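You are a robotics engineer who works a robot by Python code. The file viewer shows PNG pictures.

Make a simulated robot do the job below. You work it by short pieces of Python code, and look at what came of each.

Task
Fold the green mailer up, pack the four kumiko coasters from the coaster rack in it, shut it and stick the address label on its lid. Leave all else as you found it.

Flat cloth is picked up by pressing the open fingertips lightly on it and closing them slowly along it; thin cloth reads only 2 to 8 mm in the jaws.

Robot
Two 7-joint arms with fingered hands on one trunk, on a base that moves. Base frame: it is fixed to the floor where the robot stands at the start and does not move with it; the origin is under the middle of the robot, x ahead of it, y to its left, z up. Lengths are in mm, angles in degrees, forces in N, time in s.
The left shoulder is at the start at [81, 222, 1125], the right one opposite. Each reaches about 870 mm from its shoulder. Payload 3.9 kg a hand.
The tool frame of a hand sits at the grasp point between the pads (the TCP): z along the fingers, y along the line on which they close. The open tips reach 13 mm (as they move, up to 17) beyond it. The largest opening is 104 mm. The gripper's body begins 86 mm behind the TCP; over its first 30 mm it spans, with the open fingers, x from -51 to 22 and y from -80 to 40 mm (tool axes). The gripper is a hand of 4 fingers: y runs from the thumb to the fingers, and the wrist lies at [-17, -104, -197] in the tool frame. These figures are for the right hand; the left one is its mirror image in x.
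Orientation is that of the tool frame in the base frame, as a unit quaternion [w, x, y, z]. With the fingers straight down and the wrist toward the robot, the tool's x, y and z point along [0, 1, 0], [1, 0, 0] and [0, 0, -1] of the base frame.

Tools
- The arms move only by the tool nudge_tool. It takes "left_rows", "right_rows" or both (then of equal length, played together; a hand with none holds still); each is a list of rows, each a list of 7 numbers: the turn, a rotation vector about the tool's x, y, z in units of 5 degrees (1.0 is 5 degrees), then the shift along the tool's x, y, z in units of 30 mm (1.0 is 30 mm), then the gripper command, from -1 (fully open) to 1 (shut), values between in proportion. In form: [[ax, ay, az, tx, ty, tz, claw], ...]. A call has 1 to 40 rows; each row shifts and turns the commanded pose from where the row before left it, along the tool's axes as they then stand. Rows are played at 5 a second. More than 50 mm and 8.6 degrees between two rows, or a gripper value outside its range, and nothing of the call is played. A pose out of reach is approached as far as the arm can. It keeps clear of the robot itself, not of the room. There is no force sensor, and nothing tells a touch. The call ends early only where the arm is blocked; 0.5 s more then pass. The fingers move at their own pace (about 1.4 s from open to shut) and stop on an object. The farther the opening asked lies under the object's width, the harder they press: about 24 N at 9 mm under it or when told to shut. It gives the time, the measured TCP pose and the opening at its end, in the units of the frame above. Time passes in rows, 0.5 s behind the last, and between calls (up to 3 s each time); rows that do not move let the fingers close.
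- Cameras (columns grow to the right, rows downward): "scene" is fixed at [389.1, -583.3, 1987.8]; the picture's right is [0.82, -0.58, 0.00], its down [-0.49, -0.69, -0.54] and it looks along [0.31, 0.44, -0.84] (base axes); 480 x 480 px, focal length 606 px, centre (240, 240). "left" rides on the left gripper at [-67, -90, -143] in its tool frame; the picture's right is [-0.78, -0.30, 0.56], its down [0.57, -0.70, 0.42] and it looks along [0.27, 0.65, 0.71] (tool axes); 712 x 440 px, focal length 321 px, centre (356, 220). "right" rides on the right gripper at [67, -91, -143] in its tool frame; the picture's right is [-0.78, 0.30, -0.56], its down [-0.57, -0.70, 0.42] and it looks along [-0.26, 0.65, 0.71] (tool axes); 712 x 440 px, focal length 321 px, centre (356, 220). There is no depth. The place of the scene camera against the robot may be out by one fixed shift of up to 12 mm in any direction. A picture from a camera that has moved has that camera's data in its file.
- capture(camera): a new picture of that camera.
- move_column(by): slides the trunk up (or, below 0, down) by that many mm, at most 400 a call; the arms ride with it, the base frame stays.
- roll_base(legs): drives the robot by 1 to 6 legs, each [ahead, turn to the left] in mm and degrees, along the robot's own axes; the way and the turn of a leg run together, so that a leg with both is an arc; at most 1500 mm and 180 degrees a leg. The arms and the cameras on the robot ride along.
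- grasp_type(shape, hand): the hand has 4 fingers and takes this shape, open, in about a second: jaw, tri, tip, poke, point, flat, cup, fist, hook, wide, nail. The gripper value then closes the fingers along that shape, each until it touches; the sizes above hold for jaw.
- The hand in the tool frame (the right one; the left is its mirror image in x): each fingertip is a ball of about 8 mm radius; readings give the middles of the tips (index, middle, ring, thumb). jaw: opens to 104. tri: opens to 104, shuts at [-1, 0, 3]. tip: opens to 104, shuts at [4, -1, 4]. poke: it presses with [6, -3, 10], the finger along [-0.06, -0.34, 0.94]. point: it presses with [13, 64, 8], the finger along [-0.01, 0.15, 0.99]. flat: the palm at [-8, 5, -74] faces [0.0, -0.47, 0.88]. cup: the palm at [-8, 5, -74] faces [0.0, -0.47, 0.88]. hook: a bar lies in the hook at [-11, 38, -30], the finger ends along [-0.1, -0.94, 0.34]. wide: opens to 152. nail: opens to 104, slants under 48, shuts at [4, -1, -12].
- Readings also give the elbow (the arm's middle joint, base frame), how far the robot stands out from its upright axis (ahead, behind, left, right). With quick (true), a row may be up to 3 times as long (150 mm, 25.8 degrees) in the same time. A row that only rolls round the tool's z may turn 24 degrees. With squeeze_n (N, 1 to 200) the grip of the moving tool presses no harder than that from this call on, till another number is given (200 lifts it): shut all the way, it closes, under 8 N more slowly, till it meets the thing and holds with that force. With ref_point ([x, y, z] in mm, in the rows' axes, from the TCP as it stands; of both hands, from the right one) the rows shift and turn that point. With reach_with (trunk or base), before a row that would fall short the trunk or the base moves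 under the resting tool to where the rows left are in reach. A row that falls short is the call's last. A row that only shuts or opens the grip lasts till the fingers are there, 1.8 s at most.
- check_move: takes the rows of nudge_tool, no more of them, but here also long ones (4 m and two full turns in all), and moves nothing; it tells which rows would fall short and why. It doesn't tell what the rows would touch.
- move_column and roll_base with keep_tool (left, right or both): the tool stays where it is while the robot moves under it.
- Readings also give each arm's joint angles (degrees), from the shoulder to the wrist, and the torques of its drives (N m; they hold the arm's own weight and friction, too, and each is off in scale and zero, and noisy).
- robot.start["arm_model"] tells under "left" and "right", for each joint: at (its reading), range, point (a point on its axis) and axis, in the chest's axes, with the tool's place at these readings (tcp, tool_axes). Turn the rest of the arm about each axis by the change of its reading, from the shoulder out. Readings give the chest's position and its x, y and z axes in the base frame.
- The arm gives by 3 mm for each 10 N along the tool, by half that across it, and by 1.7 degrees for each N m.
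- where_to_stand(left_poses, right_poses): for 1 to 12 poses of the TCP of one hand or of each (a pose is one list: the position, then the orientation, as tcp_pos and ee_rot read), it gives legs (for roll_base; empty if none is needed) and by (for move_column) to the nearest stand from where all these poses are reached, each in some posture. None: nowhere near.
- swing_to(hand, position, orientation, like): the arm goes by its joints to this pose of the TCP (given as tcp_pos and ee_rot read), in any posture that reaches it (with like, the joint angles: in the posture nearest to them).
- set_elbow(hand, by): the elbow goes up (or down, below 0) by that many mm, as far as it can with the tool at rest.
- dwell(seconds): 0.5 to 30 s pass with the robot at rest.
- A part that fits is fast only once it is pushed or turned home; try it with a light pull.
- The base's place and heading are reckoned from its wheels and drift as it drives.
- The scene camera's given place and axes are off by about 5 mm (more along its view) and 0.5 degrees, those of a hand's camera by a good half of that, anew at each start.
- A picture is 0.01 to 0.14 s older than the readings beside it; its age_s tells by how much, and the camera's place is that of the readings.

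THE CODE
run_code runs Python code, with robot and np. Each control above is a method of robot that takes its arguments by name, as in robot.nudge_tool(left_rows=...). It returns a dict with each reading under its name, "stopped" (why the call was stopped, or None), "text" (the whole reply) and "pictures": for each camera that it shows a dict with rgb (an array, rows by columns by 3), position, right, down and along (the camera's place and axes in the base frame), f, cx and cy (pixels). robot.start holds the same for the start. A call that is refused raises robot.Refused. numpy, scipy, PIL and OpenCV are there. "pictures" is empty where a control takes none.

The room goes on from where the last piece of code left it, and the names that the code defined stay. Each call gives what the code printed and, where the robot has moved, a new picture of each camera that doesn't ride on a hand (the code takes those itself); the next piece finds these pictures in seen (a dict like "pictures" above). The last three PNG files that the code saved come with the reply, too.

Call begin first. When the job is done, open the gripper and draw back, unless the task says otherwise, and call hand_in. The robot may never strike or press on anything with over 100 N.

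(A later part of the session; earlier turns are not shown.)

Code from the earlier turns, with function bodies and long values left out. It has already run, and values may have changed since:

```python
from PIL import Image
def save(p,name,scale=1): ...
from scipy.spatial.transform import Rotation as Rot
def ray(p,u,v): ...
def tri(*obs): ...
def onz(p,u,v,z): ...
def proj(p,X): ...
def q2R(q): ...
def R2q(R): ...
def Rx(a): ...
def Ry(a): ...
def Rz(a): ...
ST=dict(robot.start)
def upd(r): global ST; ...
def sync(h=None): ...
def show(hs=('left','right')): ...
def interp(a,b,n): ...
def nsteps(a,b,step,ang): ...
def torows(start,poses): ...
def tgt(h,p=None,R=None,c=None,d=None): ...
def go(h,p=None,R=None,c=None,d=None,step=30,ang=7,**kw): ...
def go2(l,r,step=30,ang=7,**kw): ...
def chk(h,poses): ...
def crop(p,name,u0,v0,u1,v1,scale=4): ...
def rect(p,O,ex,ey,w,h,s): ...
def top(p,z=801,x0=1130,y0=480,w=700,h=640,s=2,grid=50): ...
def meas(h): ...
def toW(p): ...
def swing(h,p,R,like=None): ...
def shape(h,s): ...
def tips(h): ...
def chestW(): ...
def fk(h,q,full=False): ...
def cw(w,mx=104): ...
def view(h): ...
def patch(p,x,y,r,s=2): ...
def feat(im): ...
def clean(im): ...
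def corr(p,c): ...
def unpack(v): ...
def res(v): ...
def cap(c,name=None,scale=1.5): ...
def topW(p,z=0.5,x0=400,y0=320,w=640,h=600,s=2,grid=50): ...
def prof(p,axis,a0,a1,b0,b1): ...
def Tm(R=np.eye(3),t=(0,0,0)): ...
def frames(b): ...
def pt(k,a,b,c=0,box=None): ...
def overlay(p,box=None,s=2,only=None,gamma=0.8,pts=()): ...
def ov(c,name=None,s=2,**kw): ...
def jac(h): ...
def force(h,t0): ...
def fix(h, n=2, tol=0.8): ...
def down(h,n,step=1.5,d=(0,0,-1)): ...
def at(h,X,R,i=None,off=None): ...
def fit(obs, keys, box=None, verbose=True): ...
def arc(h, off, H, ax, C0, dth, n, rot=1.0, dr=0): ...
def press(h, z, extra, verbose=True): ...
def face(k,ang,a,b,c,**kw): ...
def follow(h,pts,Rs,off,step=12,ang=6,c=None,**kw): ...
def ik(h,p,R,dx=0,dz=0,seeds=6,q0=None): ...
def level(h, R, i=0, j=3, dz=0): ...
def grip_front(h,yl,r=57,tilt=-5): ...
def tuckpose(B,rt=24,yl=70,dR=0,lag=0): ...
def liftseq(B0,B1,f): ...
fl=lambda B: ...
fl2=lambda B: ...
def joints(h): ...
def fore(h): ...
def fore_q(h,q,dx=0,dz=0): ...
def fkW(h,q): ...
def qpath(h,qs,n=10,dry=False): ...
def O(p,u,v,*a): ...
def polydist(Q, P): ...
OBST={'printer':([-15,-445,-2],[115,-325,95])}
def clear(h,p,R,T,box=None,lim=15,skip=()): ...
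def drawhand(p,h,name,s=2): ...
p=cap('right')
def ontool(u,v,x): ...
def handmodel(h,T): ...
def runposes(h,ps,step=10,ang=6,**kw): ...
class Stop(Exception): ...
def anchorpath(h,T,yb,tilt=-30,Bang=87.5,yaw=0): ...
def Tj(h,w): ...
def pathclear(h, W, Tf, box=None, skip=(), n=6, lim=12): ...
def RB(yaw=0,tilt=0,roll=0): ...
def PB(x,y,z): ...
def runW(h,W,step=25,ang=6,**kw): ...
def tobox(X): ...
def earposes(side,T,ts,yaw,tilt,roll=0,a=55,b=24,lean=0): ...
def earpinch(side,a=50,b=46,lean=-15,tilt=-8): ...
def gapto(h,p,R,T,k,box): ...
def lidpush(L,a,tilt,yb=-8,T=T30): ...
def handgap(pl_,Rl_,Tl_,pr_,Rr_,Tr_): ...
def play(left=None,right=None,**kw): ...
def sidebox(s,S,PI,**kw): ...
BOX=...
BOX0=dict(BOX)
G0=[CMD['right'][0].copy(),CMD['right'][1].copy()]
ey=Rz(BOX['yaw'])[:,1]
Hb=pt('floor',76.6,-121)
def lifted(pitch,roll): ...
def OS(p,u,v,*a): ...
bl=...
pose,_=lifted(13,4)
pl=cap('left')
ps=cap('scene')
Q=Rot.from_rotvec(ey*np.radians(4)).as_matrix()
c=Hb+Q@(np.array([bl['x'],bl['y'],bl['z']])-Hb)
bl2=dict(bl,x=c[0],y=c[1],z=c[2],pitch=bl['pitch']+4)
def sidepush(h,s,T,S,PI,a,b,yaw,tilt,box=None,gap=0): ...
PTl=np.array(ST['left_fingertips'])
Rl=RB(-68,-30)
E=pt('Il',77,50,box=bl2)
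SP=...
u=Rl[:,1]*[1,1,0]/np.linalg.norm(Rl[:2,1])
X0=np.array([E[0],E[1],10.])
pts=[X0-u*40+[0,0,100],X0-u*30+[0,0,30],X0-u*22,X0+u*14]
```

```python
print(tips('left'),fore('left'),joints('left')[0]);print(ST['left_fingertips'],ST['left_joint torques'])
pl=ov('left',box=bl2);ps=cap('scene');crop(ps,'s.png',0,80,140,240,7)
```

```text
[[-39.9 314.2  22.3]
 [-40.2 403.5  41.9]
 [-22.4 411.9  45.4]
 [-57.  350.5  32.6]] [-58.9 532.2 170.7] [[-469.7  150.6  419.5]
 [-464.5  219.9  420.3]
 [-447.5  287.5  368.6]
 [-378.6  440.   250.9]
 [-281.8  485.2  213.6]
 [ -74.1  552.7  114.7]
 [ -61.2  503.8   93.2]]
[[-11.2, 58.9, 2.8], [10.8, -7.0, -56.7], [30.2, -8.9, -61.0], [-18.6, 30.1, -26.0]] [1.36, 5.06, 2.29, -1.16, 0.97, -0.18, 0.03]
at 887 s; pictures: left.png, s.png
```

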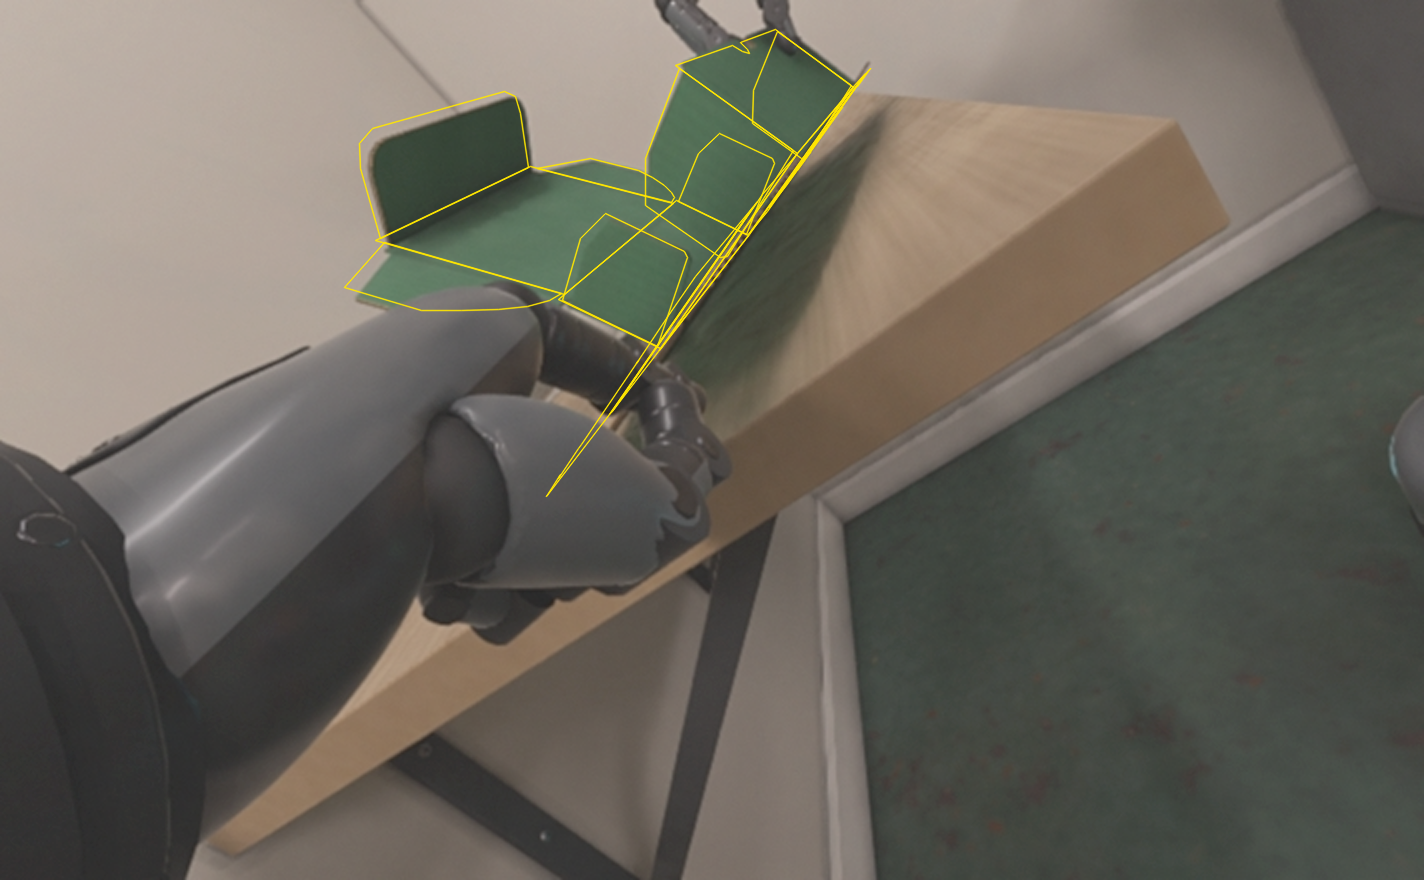

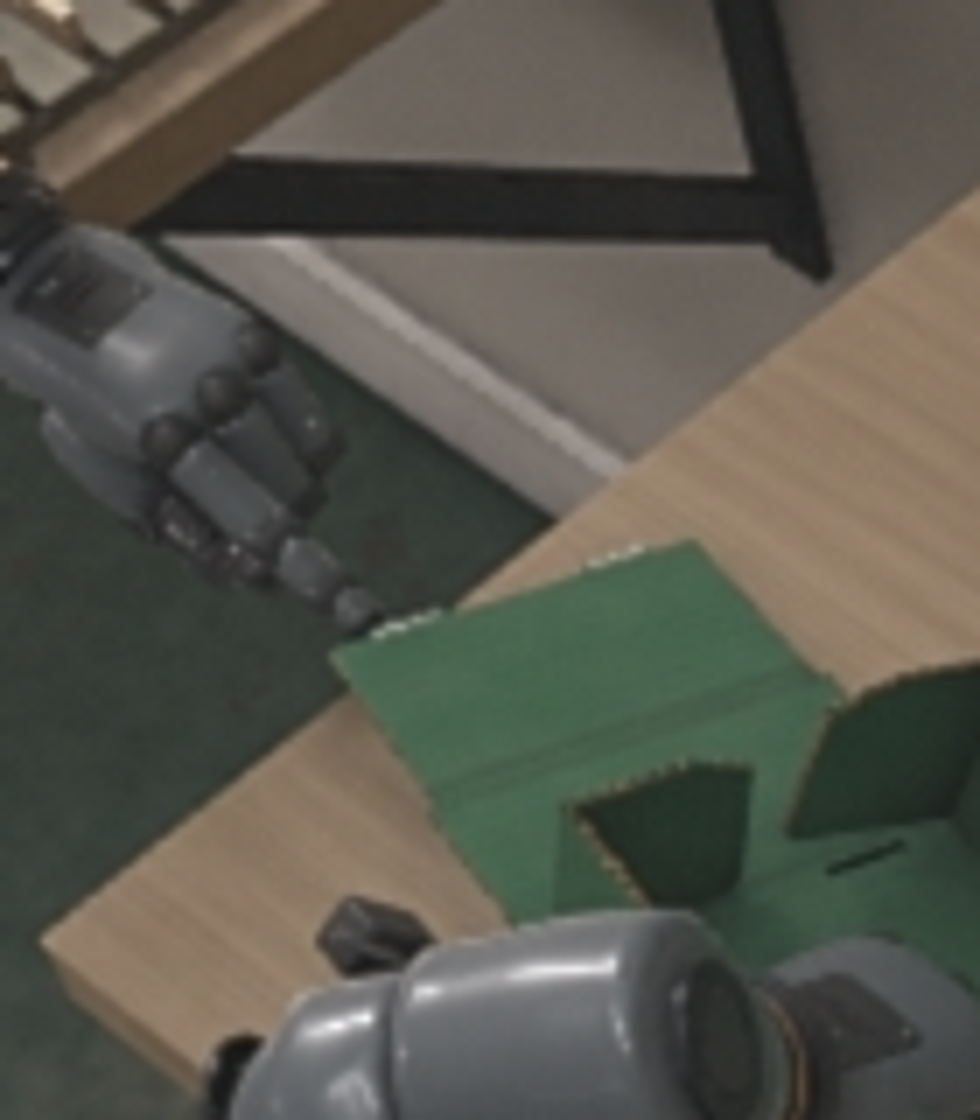

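```python
crop(ps,'s.png',0,0,160,160,6);crop(p,'a.png',100,0,340,240,4)
def plane(p,a,b):
    o,d1=ray(p,*a);_,d2=ray(p,*b);n=np.cross(d1,d2);return o,n/np.linalg.norm(n)
print(p['position'])
```

```text
[-228.9 -314.4  232.8]
at 887 s; pictures: s.png, a.png
```

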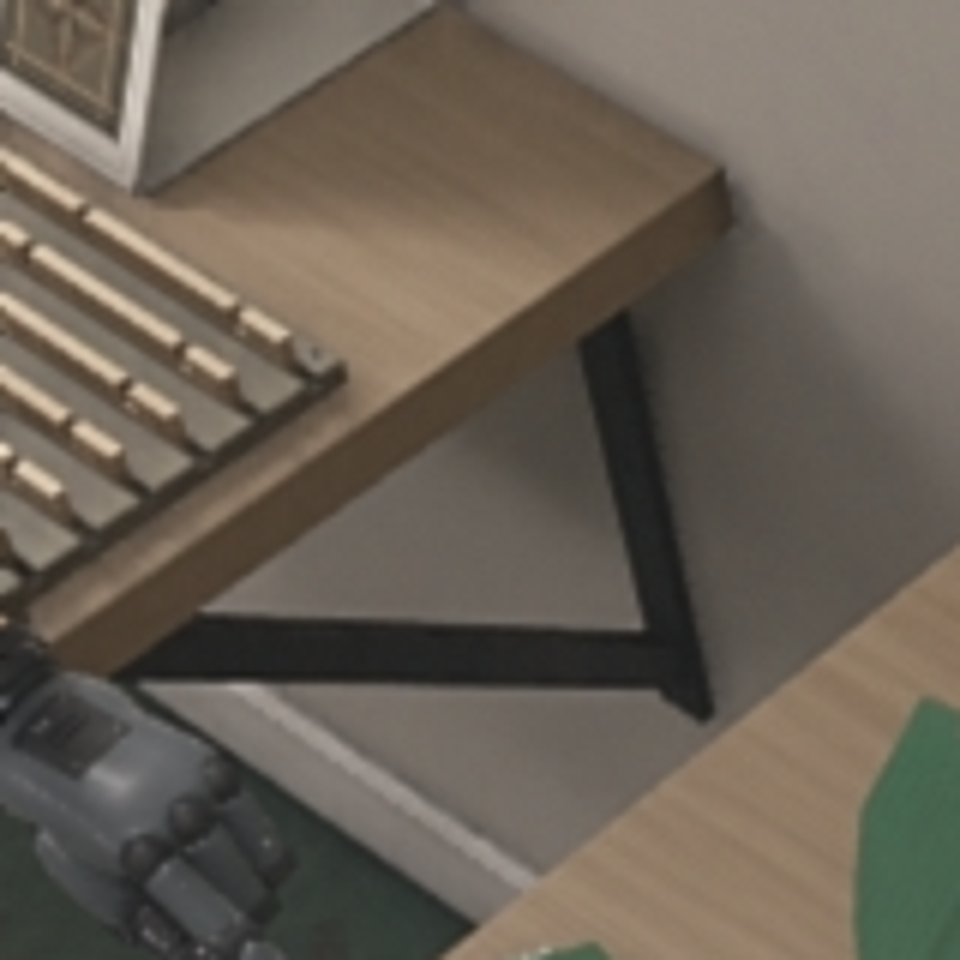

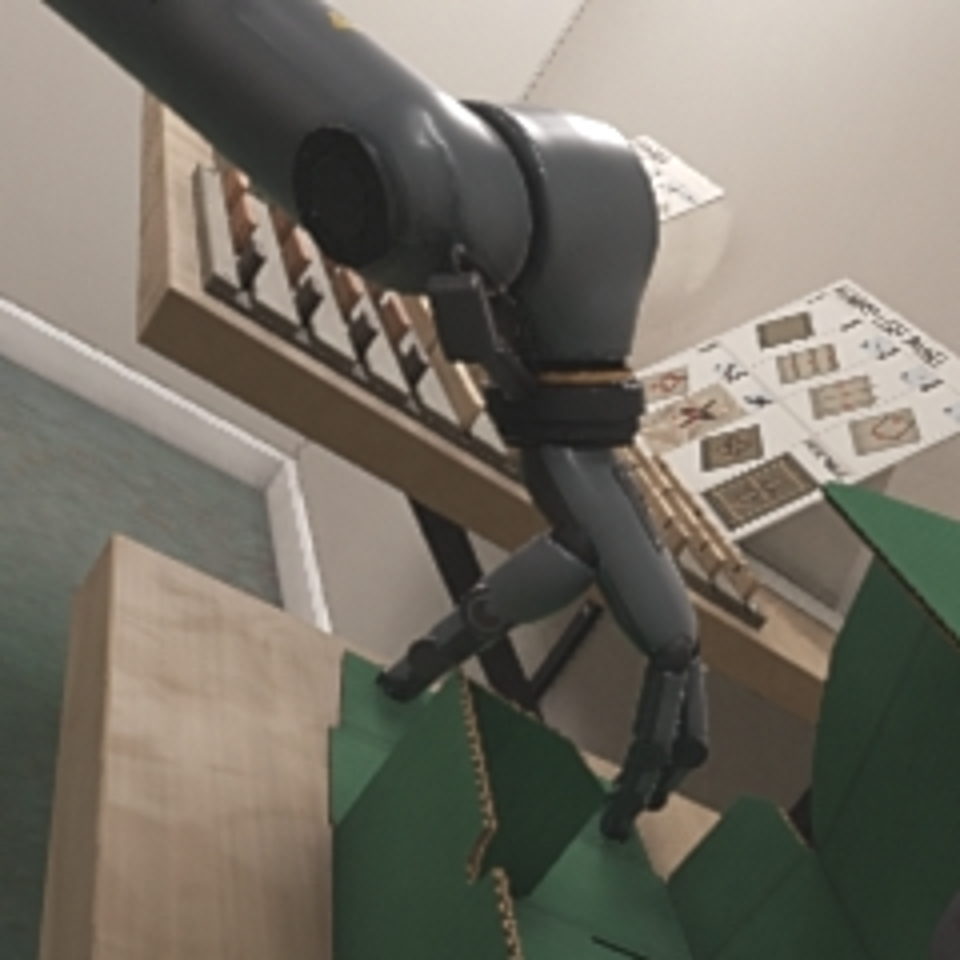

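```python
o1,n1=plane(ps,(724/6,168/6),(50/6,645/6));o2,n2=plane(p,(100+170/4,285/4),(100+826/4,682/4))
dv=np.cross(n1,n2);dv/=np.linalg.norm(dv)
for X in (-150,0,300):
    x=np.linalg.solve(np.array([n1,n2,[1,0,0]]),[n1@o1,n2@o2,X]);print(x)
o,d=ray(p,100+170/4,285/4);t=(o1-o)@n1/(d@n1);print('corner',o+d*t)
print('tray corner',tri((ps,343/6,372/6),(p,100+765/4,622/4)))
o,d=ray(p,100+208/4,285/4);print('tray front',onz(p,100+208/4,285/4,x[2]))
```

```text
[-150.   519.    48.6]
[  0.  533.9  48.4]
[300.  563.6  47.9]
corner [-217.9  512.3   48.7]
tray corner (array([178.2, 573.5,  58.3]), [0.1, 0.1])
tray front [-203.1  567.    47.9]
at 887 s; pictures: none, as the robot has not moved
```

```python
OBST['bench']=([-225,512,-10],[440,1200,52]);OBST['tray']=([-210,550,40],[190,1200,85])
tp=tips('left')[0];print(clear('left',*meas('left'),PTl,bl2,lim=30))
follow('left',[tp+[0,2,10],tp+[0,4,10]],[RB(-66,-20),RB(-50,-22)],PTl[0],step=10,ang=3)
show(['left']);print(clear('left',*meas('left'),PTl,bl2,lim=30),joints('left')[0][5],fore('left'))
s1=cap('scene');s0=np.asarray(robot.start['pictures']['scene']['rgb'])
Image.fromarray(np.hstack([s0[0:150,0:130],np.asarray(s1['rgb'])[0:150,0:130]]).astype(np.uint8)).resize((1300,750),Image.BICUBIC).save('s.png')
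```

```text
{'Il': (20, 'idx'), 'bench': (3, 'cam'), 'tray': (-13, 'wrist')}
left p [-62.3 370.6   6.8] err [-2.  -0.6 -6. ] rerr [-0.   0.5 -0.2] w 0.0 q [ -7.2  61.4  -4.5  91.5 119.9 -56.1 -80.2]
t 889.6 stopped None
{'Il': (21, 'idx'), 'tray': (28, 'wrist')} [-137.9  524.4  150.4] [-129.7  492.3  202.3]
at 890 s; pictures: scene, s.png
```

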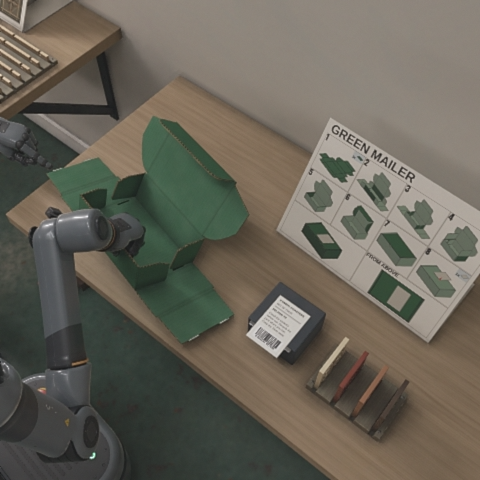

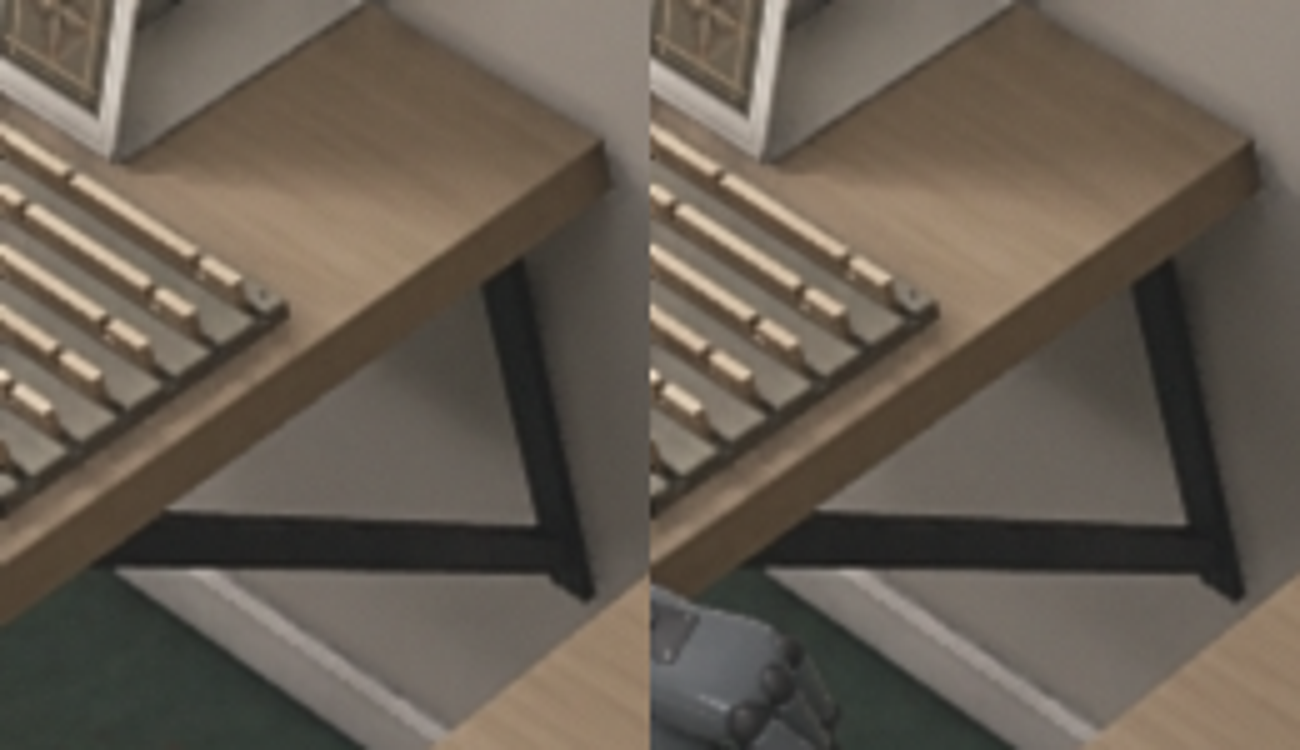

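```python
for yaw,tilt in [(-50,-24),(-45,-27),(-40,-30)]:
    Rl=RB(yaw,tilt);u=Rl[:,1]*[1,1,0]/np.linalg.norm(Rl[:2,1]);E=pt('Il',77,52,box=bl2);print(yaw,tilt)
    for d in (-12,0,10,15,20):
        X=np.array([E[0],E[1],9.5])+u*d
        print('  ',d,X,clear('left',X-Rl@PTl[0],Rl,PTl,bl2,lim=30))
```

```text
-50 -24
   -12 [-52.4 300.3   9.5] {'Il': (18, 'idx'), 'table': (3, 'idx'), 'bench': (26, 'wrist'), 'tray': (14, 'wrist')}
   0 [-45.9 290.2   9.5] {'Il': (9, 'idx'), 'table': (3, 'idx'), 'bench': (29, 'wrist'), 'tray': (22, 'wrist')}
   10 [-40.6 281.7   9.5] {'Il': (2, 'idx'), 'table': (3, 'idx'), 'bench': (33, 'wrist'), 'tray': (29, 'wrist')}
   15 [-37.9 277.5   9.5] {'Il': (-3, 'idx'), 'table': (3, 'idx'), 'bench': (35, 'wrist'), 'tray': (32, 'wrist')}
   20 [-35.2 273.3   9.5] {'Il': (-7, 'idx'), 'table': (3, 'idx'), 'bench': (36, 'wrist'), 'tray': (36, 'wrist')}
-45 -27
   -12 [-53.2 299.7   9.5] {'Il': (18, 'idx'), 'table': (3, 'thumb'), 'bench': (17, 'wrist'), 'tray': (11, 'wrist')}
   0 [-45.9 290.2   9.5] {'Il': (10, 'idx'), 'table': (3, 'thumb'), 'bench': (21, 'wrist'), 'tray': (19, 'wrist')}
   10 [-39.9 282.2   9.5] {'Il': (3, 'idx'), 'table': (3, 'thumb'), 'bench': (24, 'wrist'), 'tray': (26, 'wrist')}
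   15 [-36.8 278.2   9.5] {'Il': (-1, 'idx'), 'table': (3, 'thumb'), 'bench': (25, 'wrist'), 'tray': (30, 'wrist')}
   20 [-33.8 274.3   9.5] {'Il': (-5, 'idx'), 'table': (3, 'thumb'), 'bench': (27, 'wrist'), 'tray': (34, 'wrist')}
-40 -30
   -12 [-54.  299.    9.5] {'Il': (18, 'idx'), 'table': (-2, 'thumb'), 'bench': (9, 'wrist'), 'tray': (13, 'wrist')}
   0 [-45.9 290.2   9.5] {'Il': (10, 'idx'), 'table': (-2, 'thumb'), 'bench': (12, 'wrist'), 'tray': (22, 'wrist')}
   10 [-39.2 282.8   9.5] {'Il': (4, 'idx'), 'table': (-2, 'thumb'), 'bench': (16, 'wrist'), 'tray': (29, 'wrist')}
   15 [-35.8 279.1   9.5] {'Il': (1, 'idx'), 'table': (-2, 'thumb'), 'bench': (18, 'wrist'), 'tray': (33, 'wrist')}
   20 [-32.5 275.4   9.5] {'Il': (-3, 'idx'), 'table': (-2, 'thumb'), 'bench': (20, 'wrist'), 'tray': (36, 'wrist')}
at 890 s; pictures: none, as the robot has not moved
```

```python
Rl=RB(-47,-26);u=Rl[:,1]*[1,1,0]/np.linalg.norm(Rl[:2,1]);X0=np.array([E[0],E[1],9.5])
sync('left');follow('left',[X0-u*10+[0,0,12]],Rl,PTl[0],step=8,ang=3);fix('left');print(tips('left')[0])
follow('left',[X0-u*4+[0,0,1],X0+u*13],Rl,PTl[0],step=5);print(tips('left')[0])
ps=cap('scene');crop(ps,'s.png',0,100,140,240,6)
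for S,PI in [(14,12),(17,15),(20,18)]:
    P,R,bx=sidepush('left','l',PTl,S,PI,58,44,47,-26,box=BOX0);print(S,P+R@PTl[0],pt('Il',77,50,box=bx))
```

```text
[-51.9 298.3  21.8]
[-40.6 279.   10.4]
14 [-38.7 276.5  25.2] [-43.8 284.1  54.4]
17 [-39.2 272.9  38.5] [-44.4 279.   65.8]
20 [-39.9 268.   51.2] [-45.3 272.8  76.7]
at 893 s; pictures: scene, s.png
```

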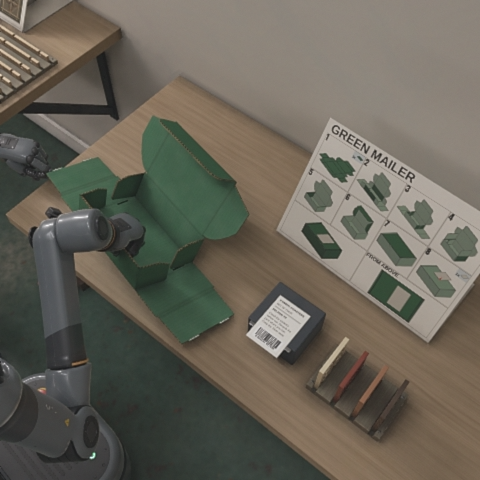

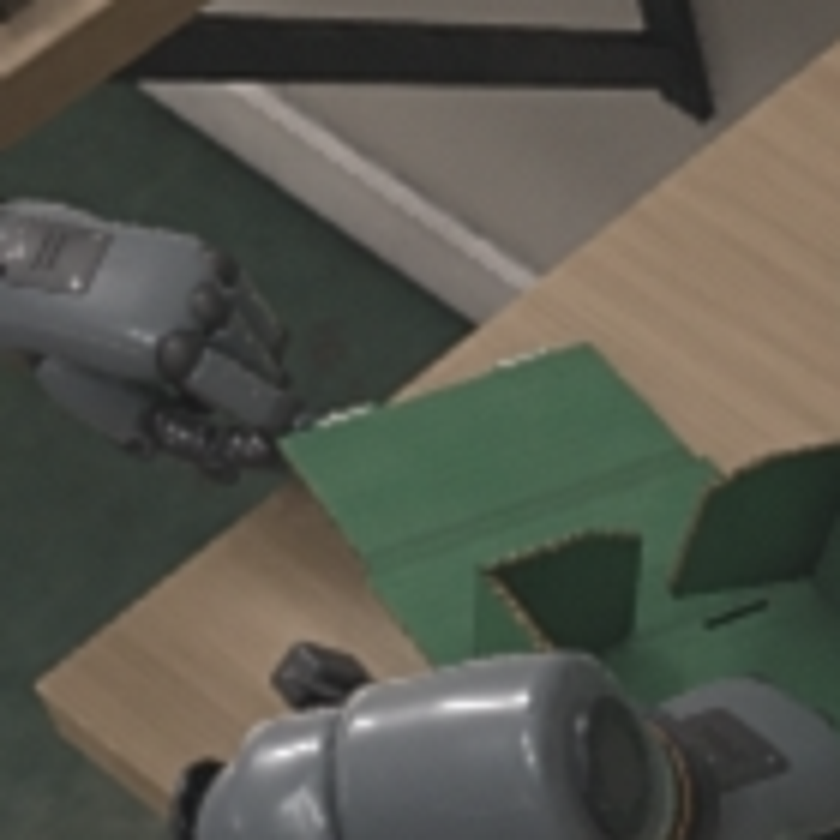

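```python
P,R,bx=sidepush('left','l',PTl,16,15,56,38,47,-26,box=BOX0);print(P+R@PTl[0])
go2(tgt('left',p=P,R=R),tgt('right',p=G0[0],R=G0[1]),step=4,ang=1.5)
tq0=np.array(ST['right_joint torques']);go('right',d=[0,0,-13],step=3);print(force('right',tq0));show()
BOX=dict(BOX0);pl=ov('left',box=bx);pr=ov('right',box=bx);ps=ov('scene',box=bx)
```

```text
[-33.2 272.2  33.1]
[ 3.7  4.4 15. ]
left p [-57.6 322.4  13.2] err [-2.1 -0.4  3.4] rerr [-0.   0.2 -0.2] w 95.9 q [ -9.8  59.2  -5.4  99.  118.6 -47.4 -76.6]
right p [-109.8  -19.5   58.3] err [ 2.   2.4 11.4] rerr [ 0.2 -0.7 -0.3] w 0.2 q [  2.1  20.6 -54.5 122.7 -20.3 -80.2  52.8]
t 896.8 stopped None
at 897 s; pictures: scene, left.png, right.png, scene.png
```

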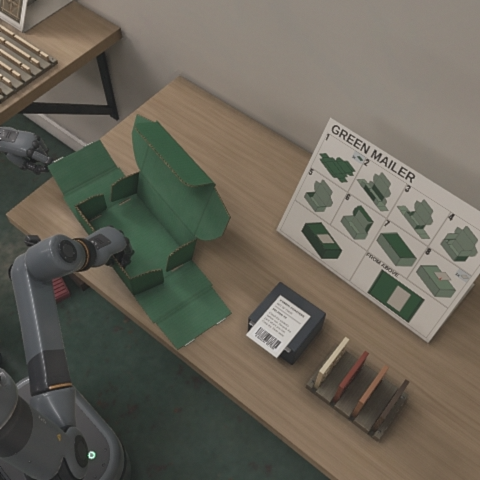

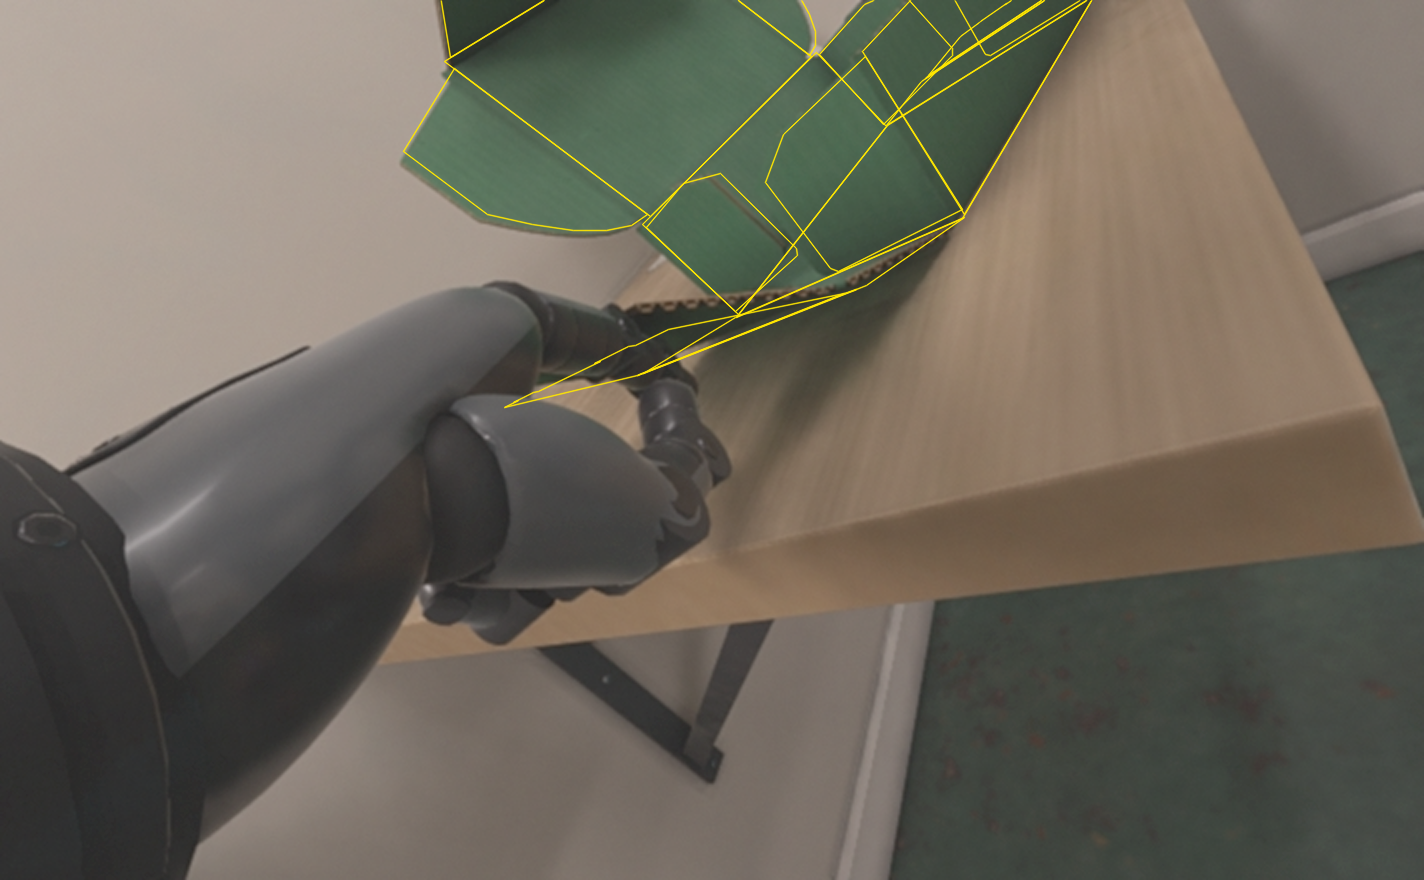

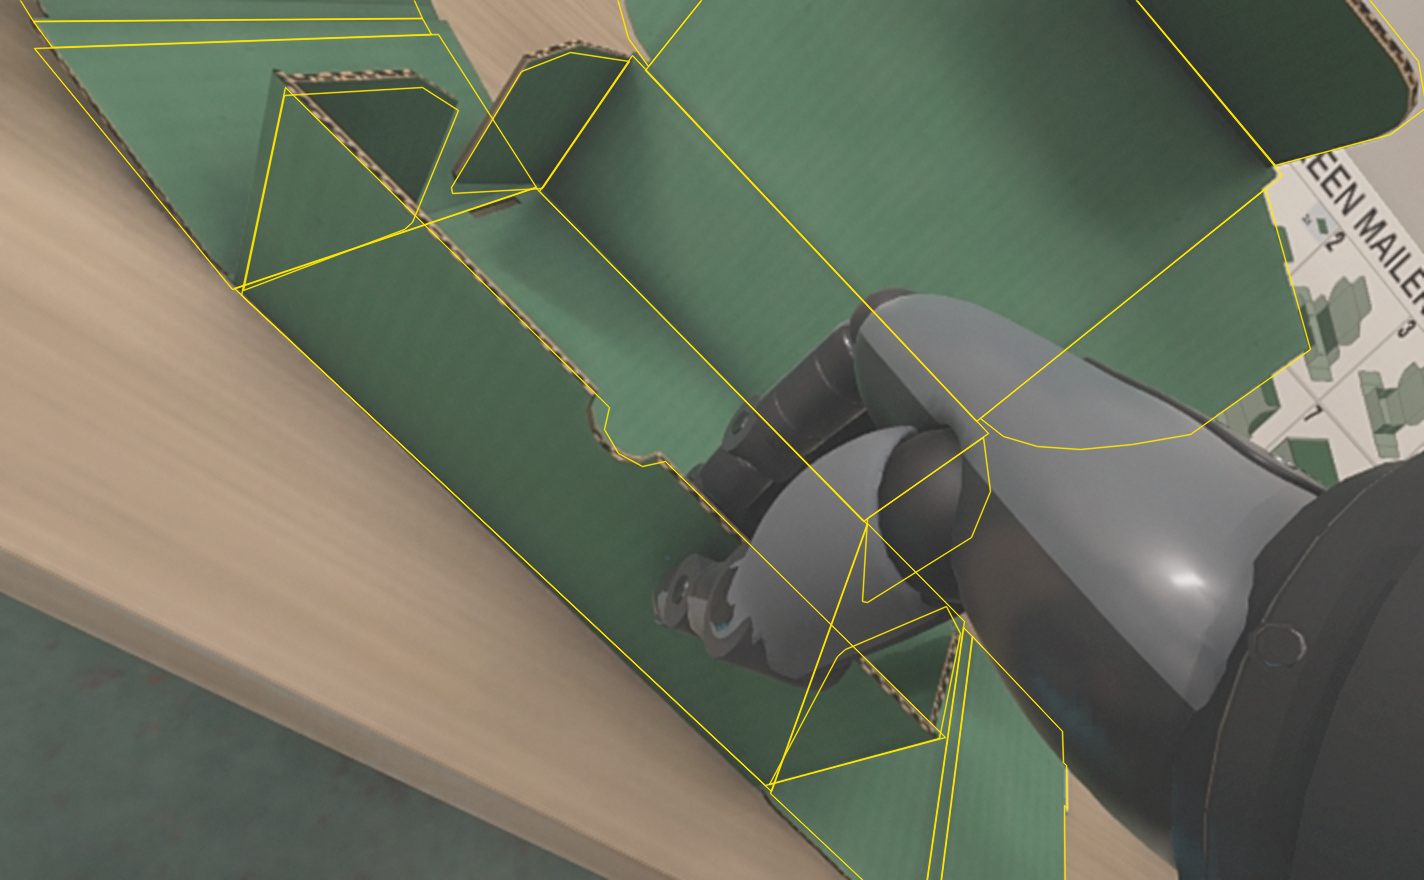

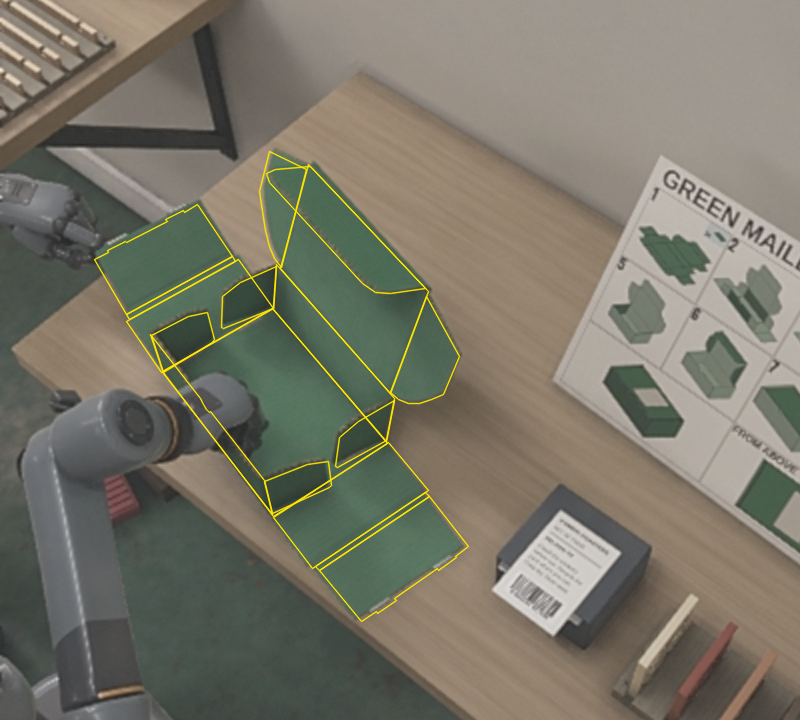

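```python
go('right',d=[0,0,-4],step=3);print(force('right',tq0))
BOX['y']+=1.5
SP=[(22,19,56,38,47,-26),(30,26,56,36,50,-26),(40,35,56,33,54,-26),(50,44,56,30,58,-25),(60,53,55,27,62,-24),(70,62,55,24,66,-21),(80,71,55,20,70,-18),(88,81,55,18,72,-14),(90,94,55,16,74,-10),(90,108,55,15,75,-8)]
SW=[sidepush('left','l',PTl,*x) for x in SP]
for x,(P,R,bx) in zip(SP,SW): print(x[:2],(P+R@PTl[0]).round(),clear('left',P,R,PTl,bx),ik('left',P,R,seeds=1)[::2])
runposes('left',SW[:5],step=7);show()
bx=SW[4][2];pl=ov('left',box=bx);pr=ov('right',box=bx);ps=ov('scene',box=bx)
```

```text
[ 3.7  5.7 18.3]
(22, 19) [-34. 265.  55.] {'Il': (0, 'idx')} (0.0, 41.5)
(30, 26) [-35. 246.  83.] {'Il': (0, 'idx')} (0.0, 37.7)
(40, 35) [-35. 220. 107.] {'Il': (0, 'idx')} (0.0, 35.0)
(50, 44) [-36. 191. 122.] {'Il': (0, 'idx')} (0.0, 32.5)
(60, 53) [-37. 159. 128.] {'Il': (0, 'idx')} (0.0, 31.2)
(70, 62) [-39. 128. 126.] {'Il': (0, 'idx')} (0.0, 30.2)
(80, 71) [-38.  99. 117.] {'Il': (0, 'idx')} (0.0, 31.1)
(88, 81) [-39.  79. 102.] {'Il': (0, 'idx')} (0.0, 31.3)
(90, 94) [-38.  71.  87.] {'Il': (0, 'idx')} (0.0, 32.9)
(90, 108) [-37.  71.  73.] {'Sl': (15, 'thumb'), 'Pl': (10, 'thumb'), 'Il': (0, 'idx')} (0.0, 34.6)
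left p [-46.9 214.6 108.2] err [-0.8 -0.1  1.8] rerr [ 0.1 -0.1  0.1] w 0.0 q [  3.2  66.2 -13.1 113.2 114.  -49.9 -60.5]
right p [-109.2  -19.5   56.7] err [ 2.6  2.4 13.8] rerr [ 0.4 -1.  -0.1] w 0.2 q [  2.   20.8 -54.4 122.4 -20.2 -79.6  52.9]
t 903.4 stopped None
at 903 s; pictures: scene, left.png, right.png, scene.png
```

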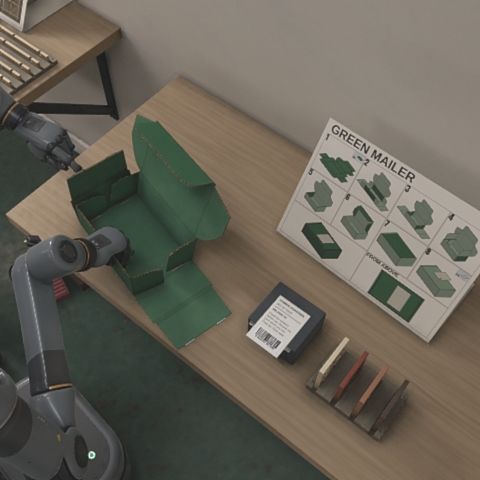

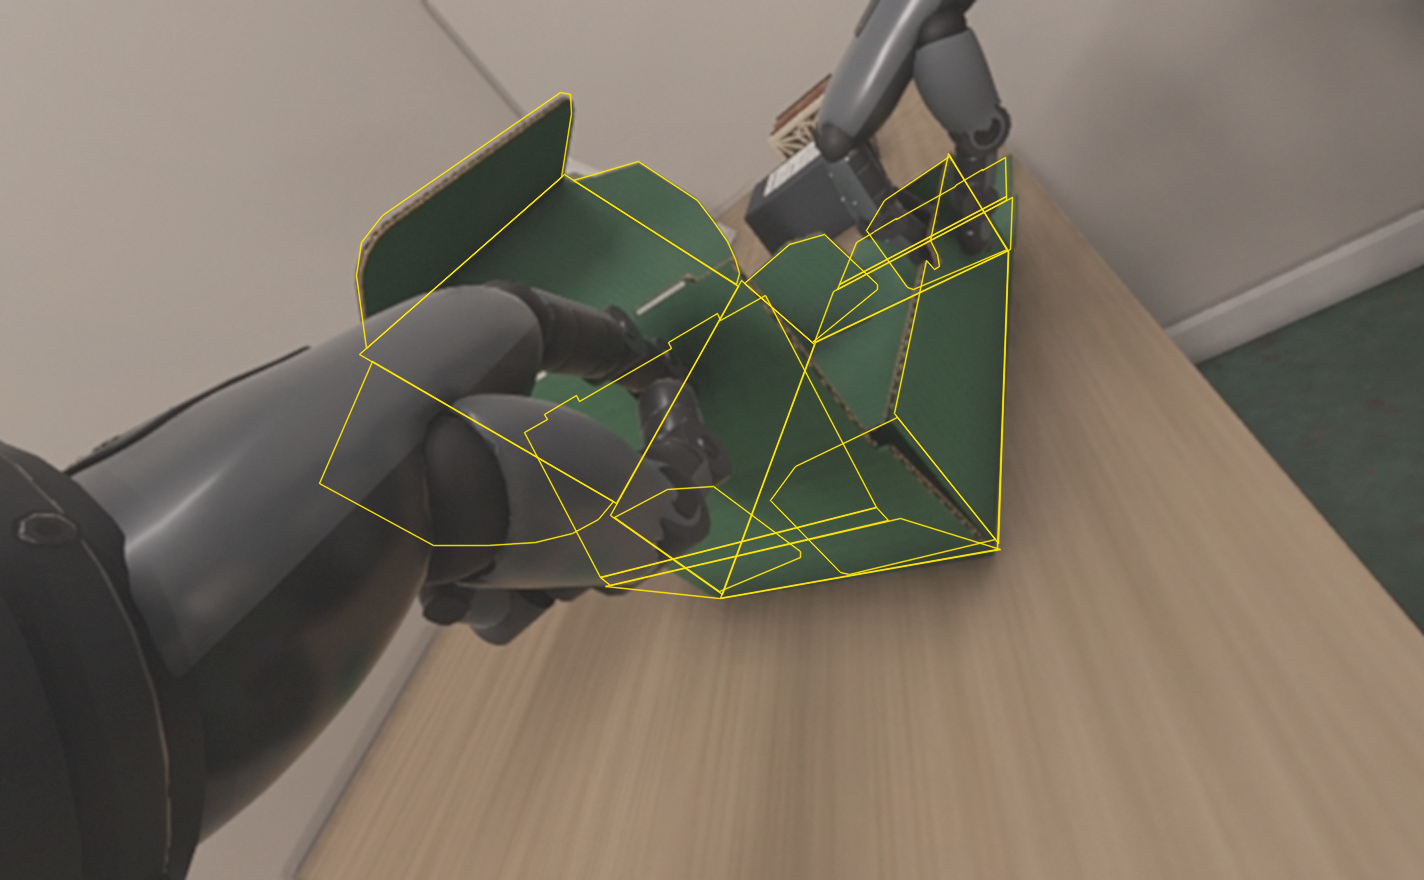

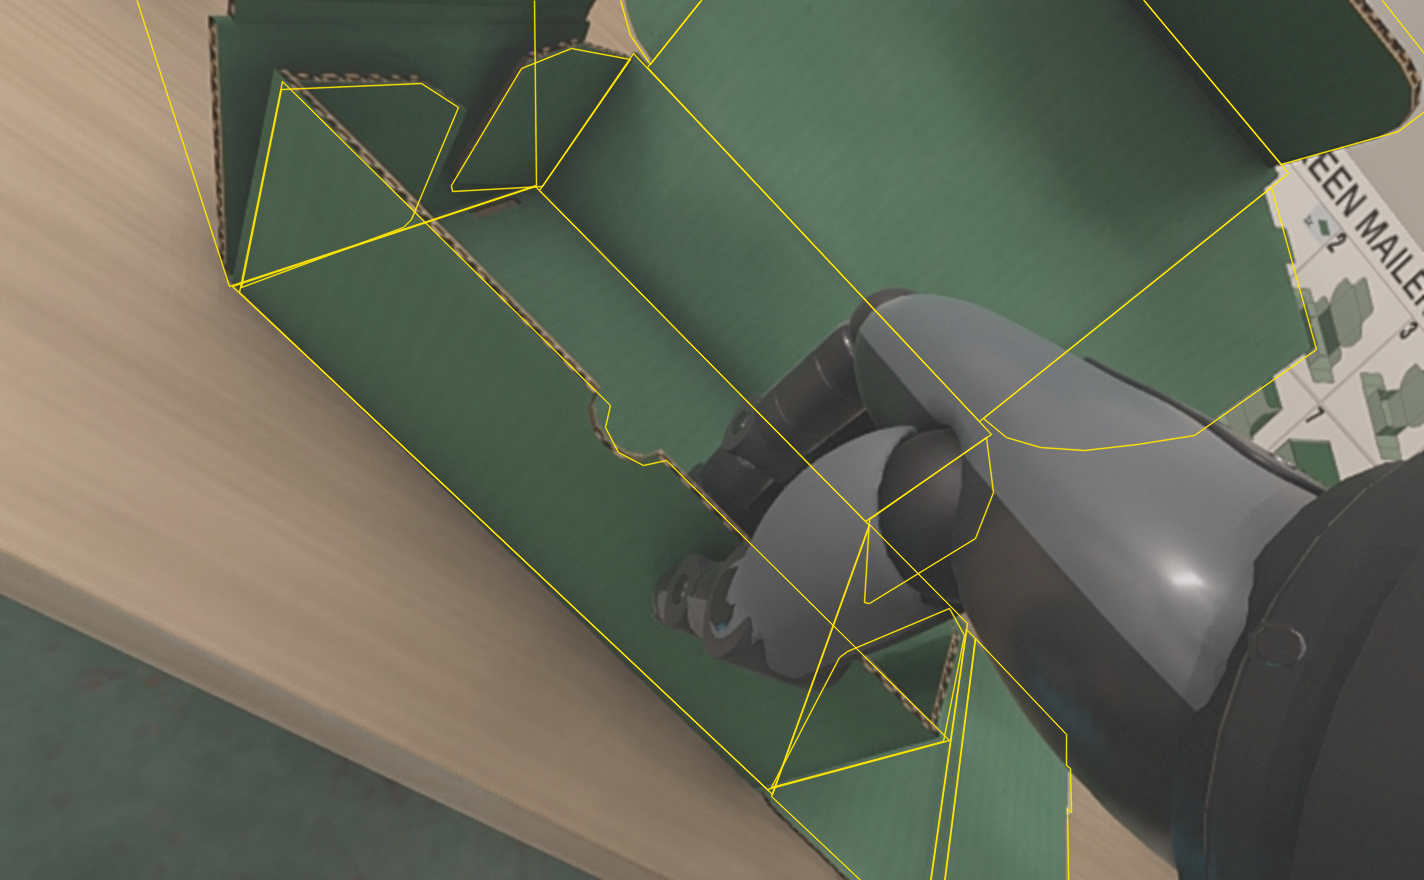

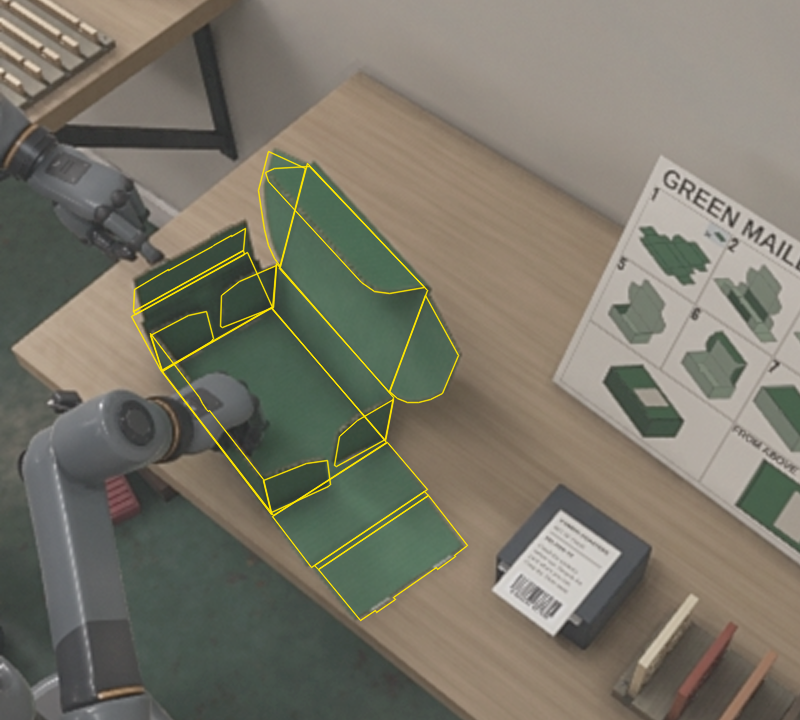

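```python
tl0=np.array(ST['left_joint torques'])
runposes('left',SW[5:7],step=7);print(force('left',tl0))
bx=SW[6][2];pr=ov('right','r0.png',box=bx)
runposes('left',SW[7:9],step=6);print(force('left',tl0));show()
bx=SW[8][2];pl=ov('left',box=bx);pr=ov('right',box=bx)
```

```text
[-3.5  4.5  3. ]
[-4.7  5.9  3.5]
left p [-34.7 129.9  84.2] err [ 0.8 -1.1  4.5] rerr [-0.4  0.  -0.1] w 0.0 q [ 25.5  58.8 -35.6 111.1  95.  -56.5 -46.9]
right p [-109.2  -19.5   56.5] err [ 2.6  2.4 13.6] rerr [ 0.4 -1.  -0.1] w 0.2 q [  2.   20.8 -54.4 122.3 -20.2 -79.5  52.9]
t 907.8 stopped None
at 908 s; pictures: scene, r0.png, left.png, right.png
```

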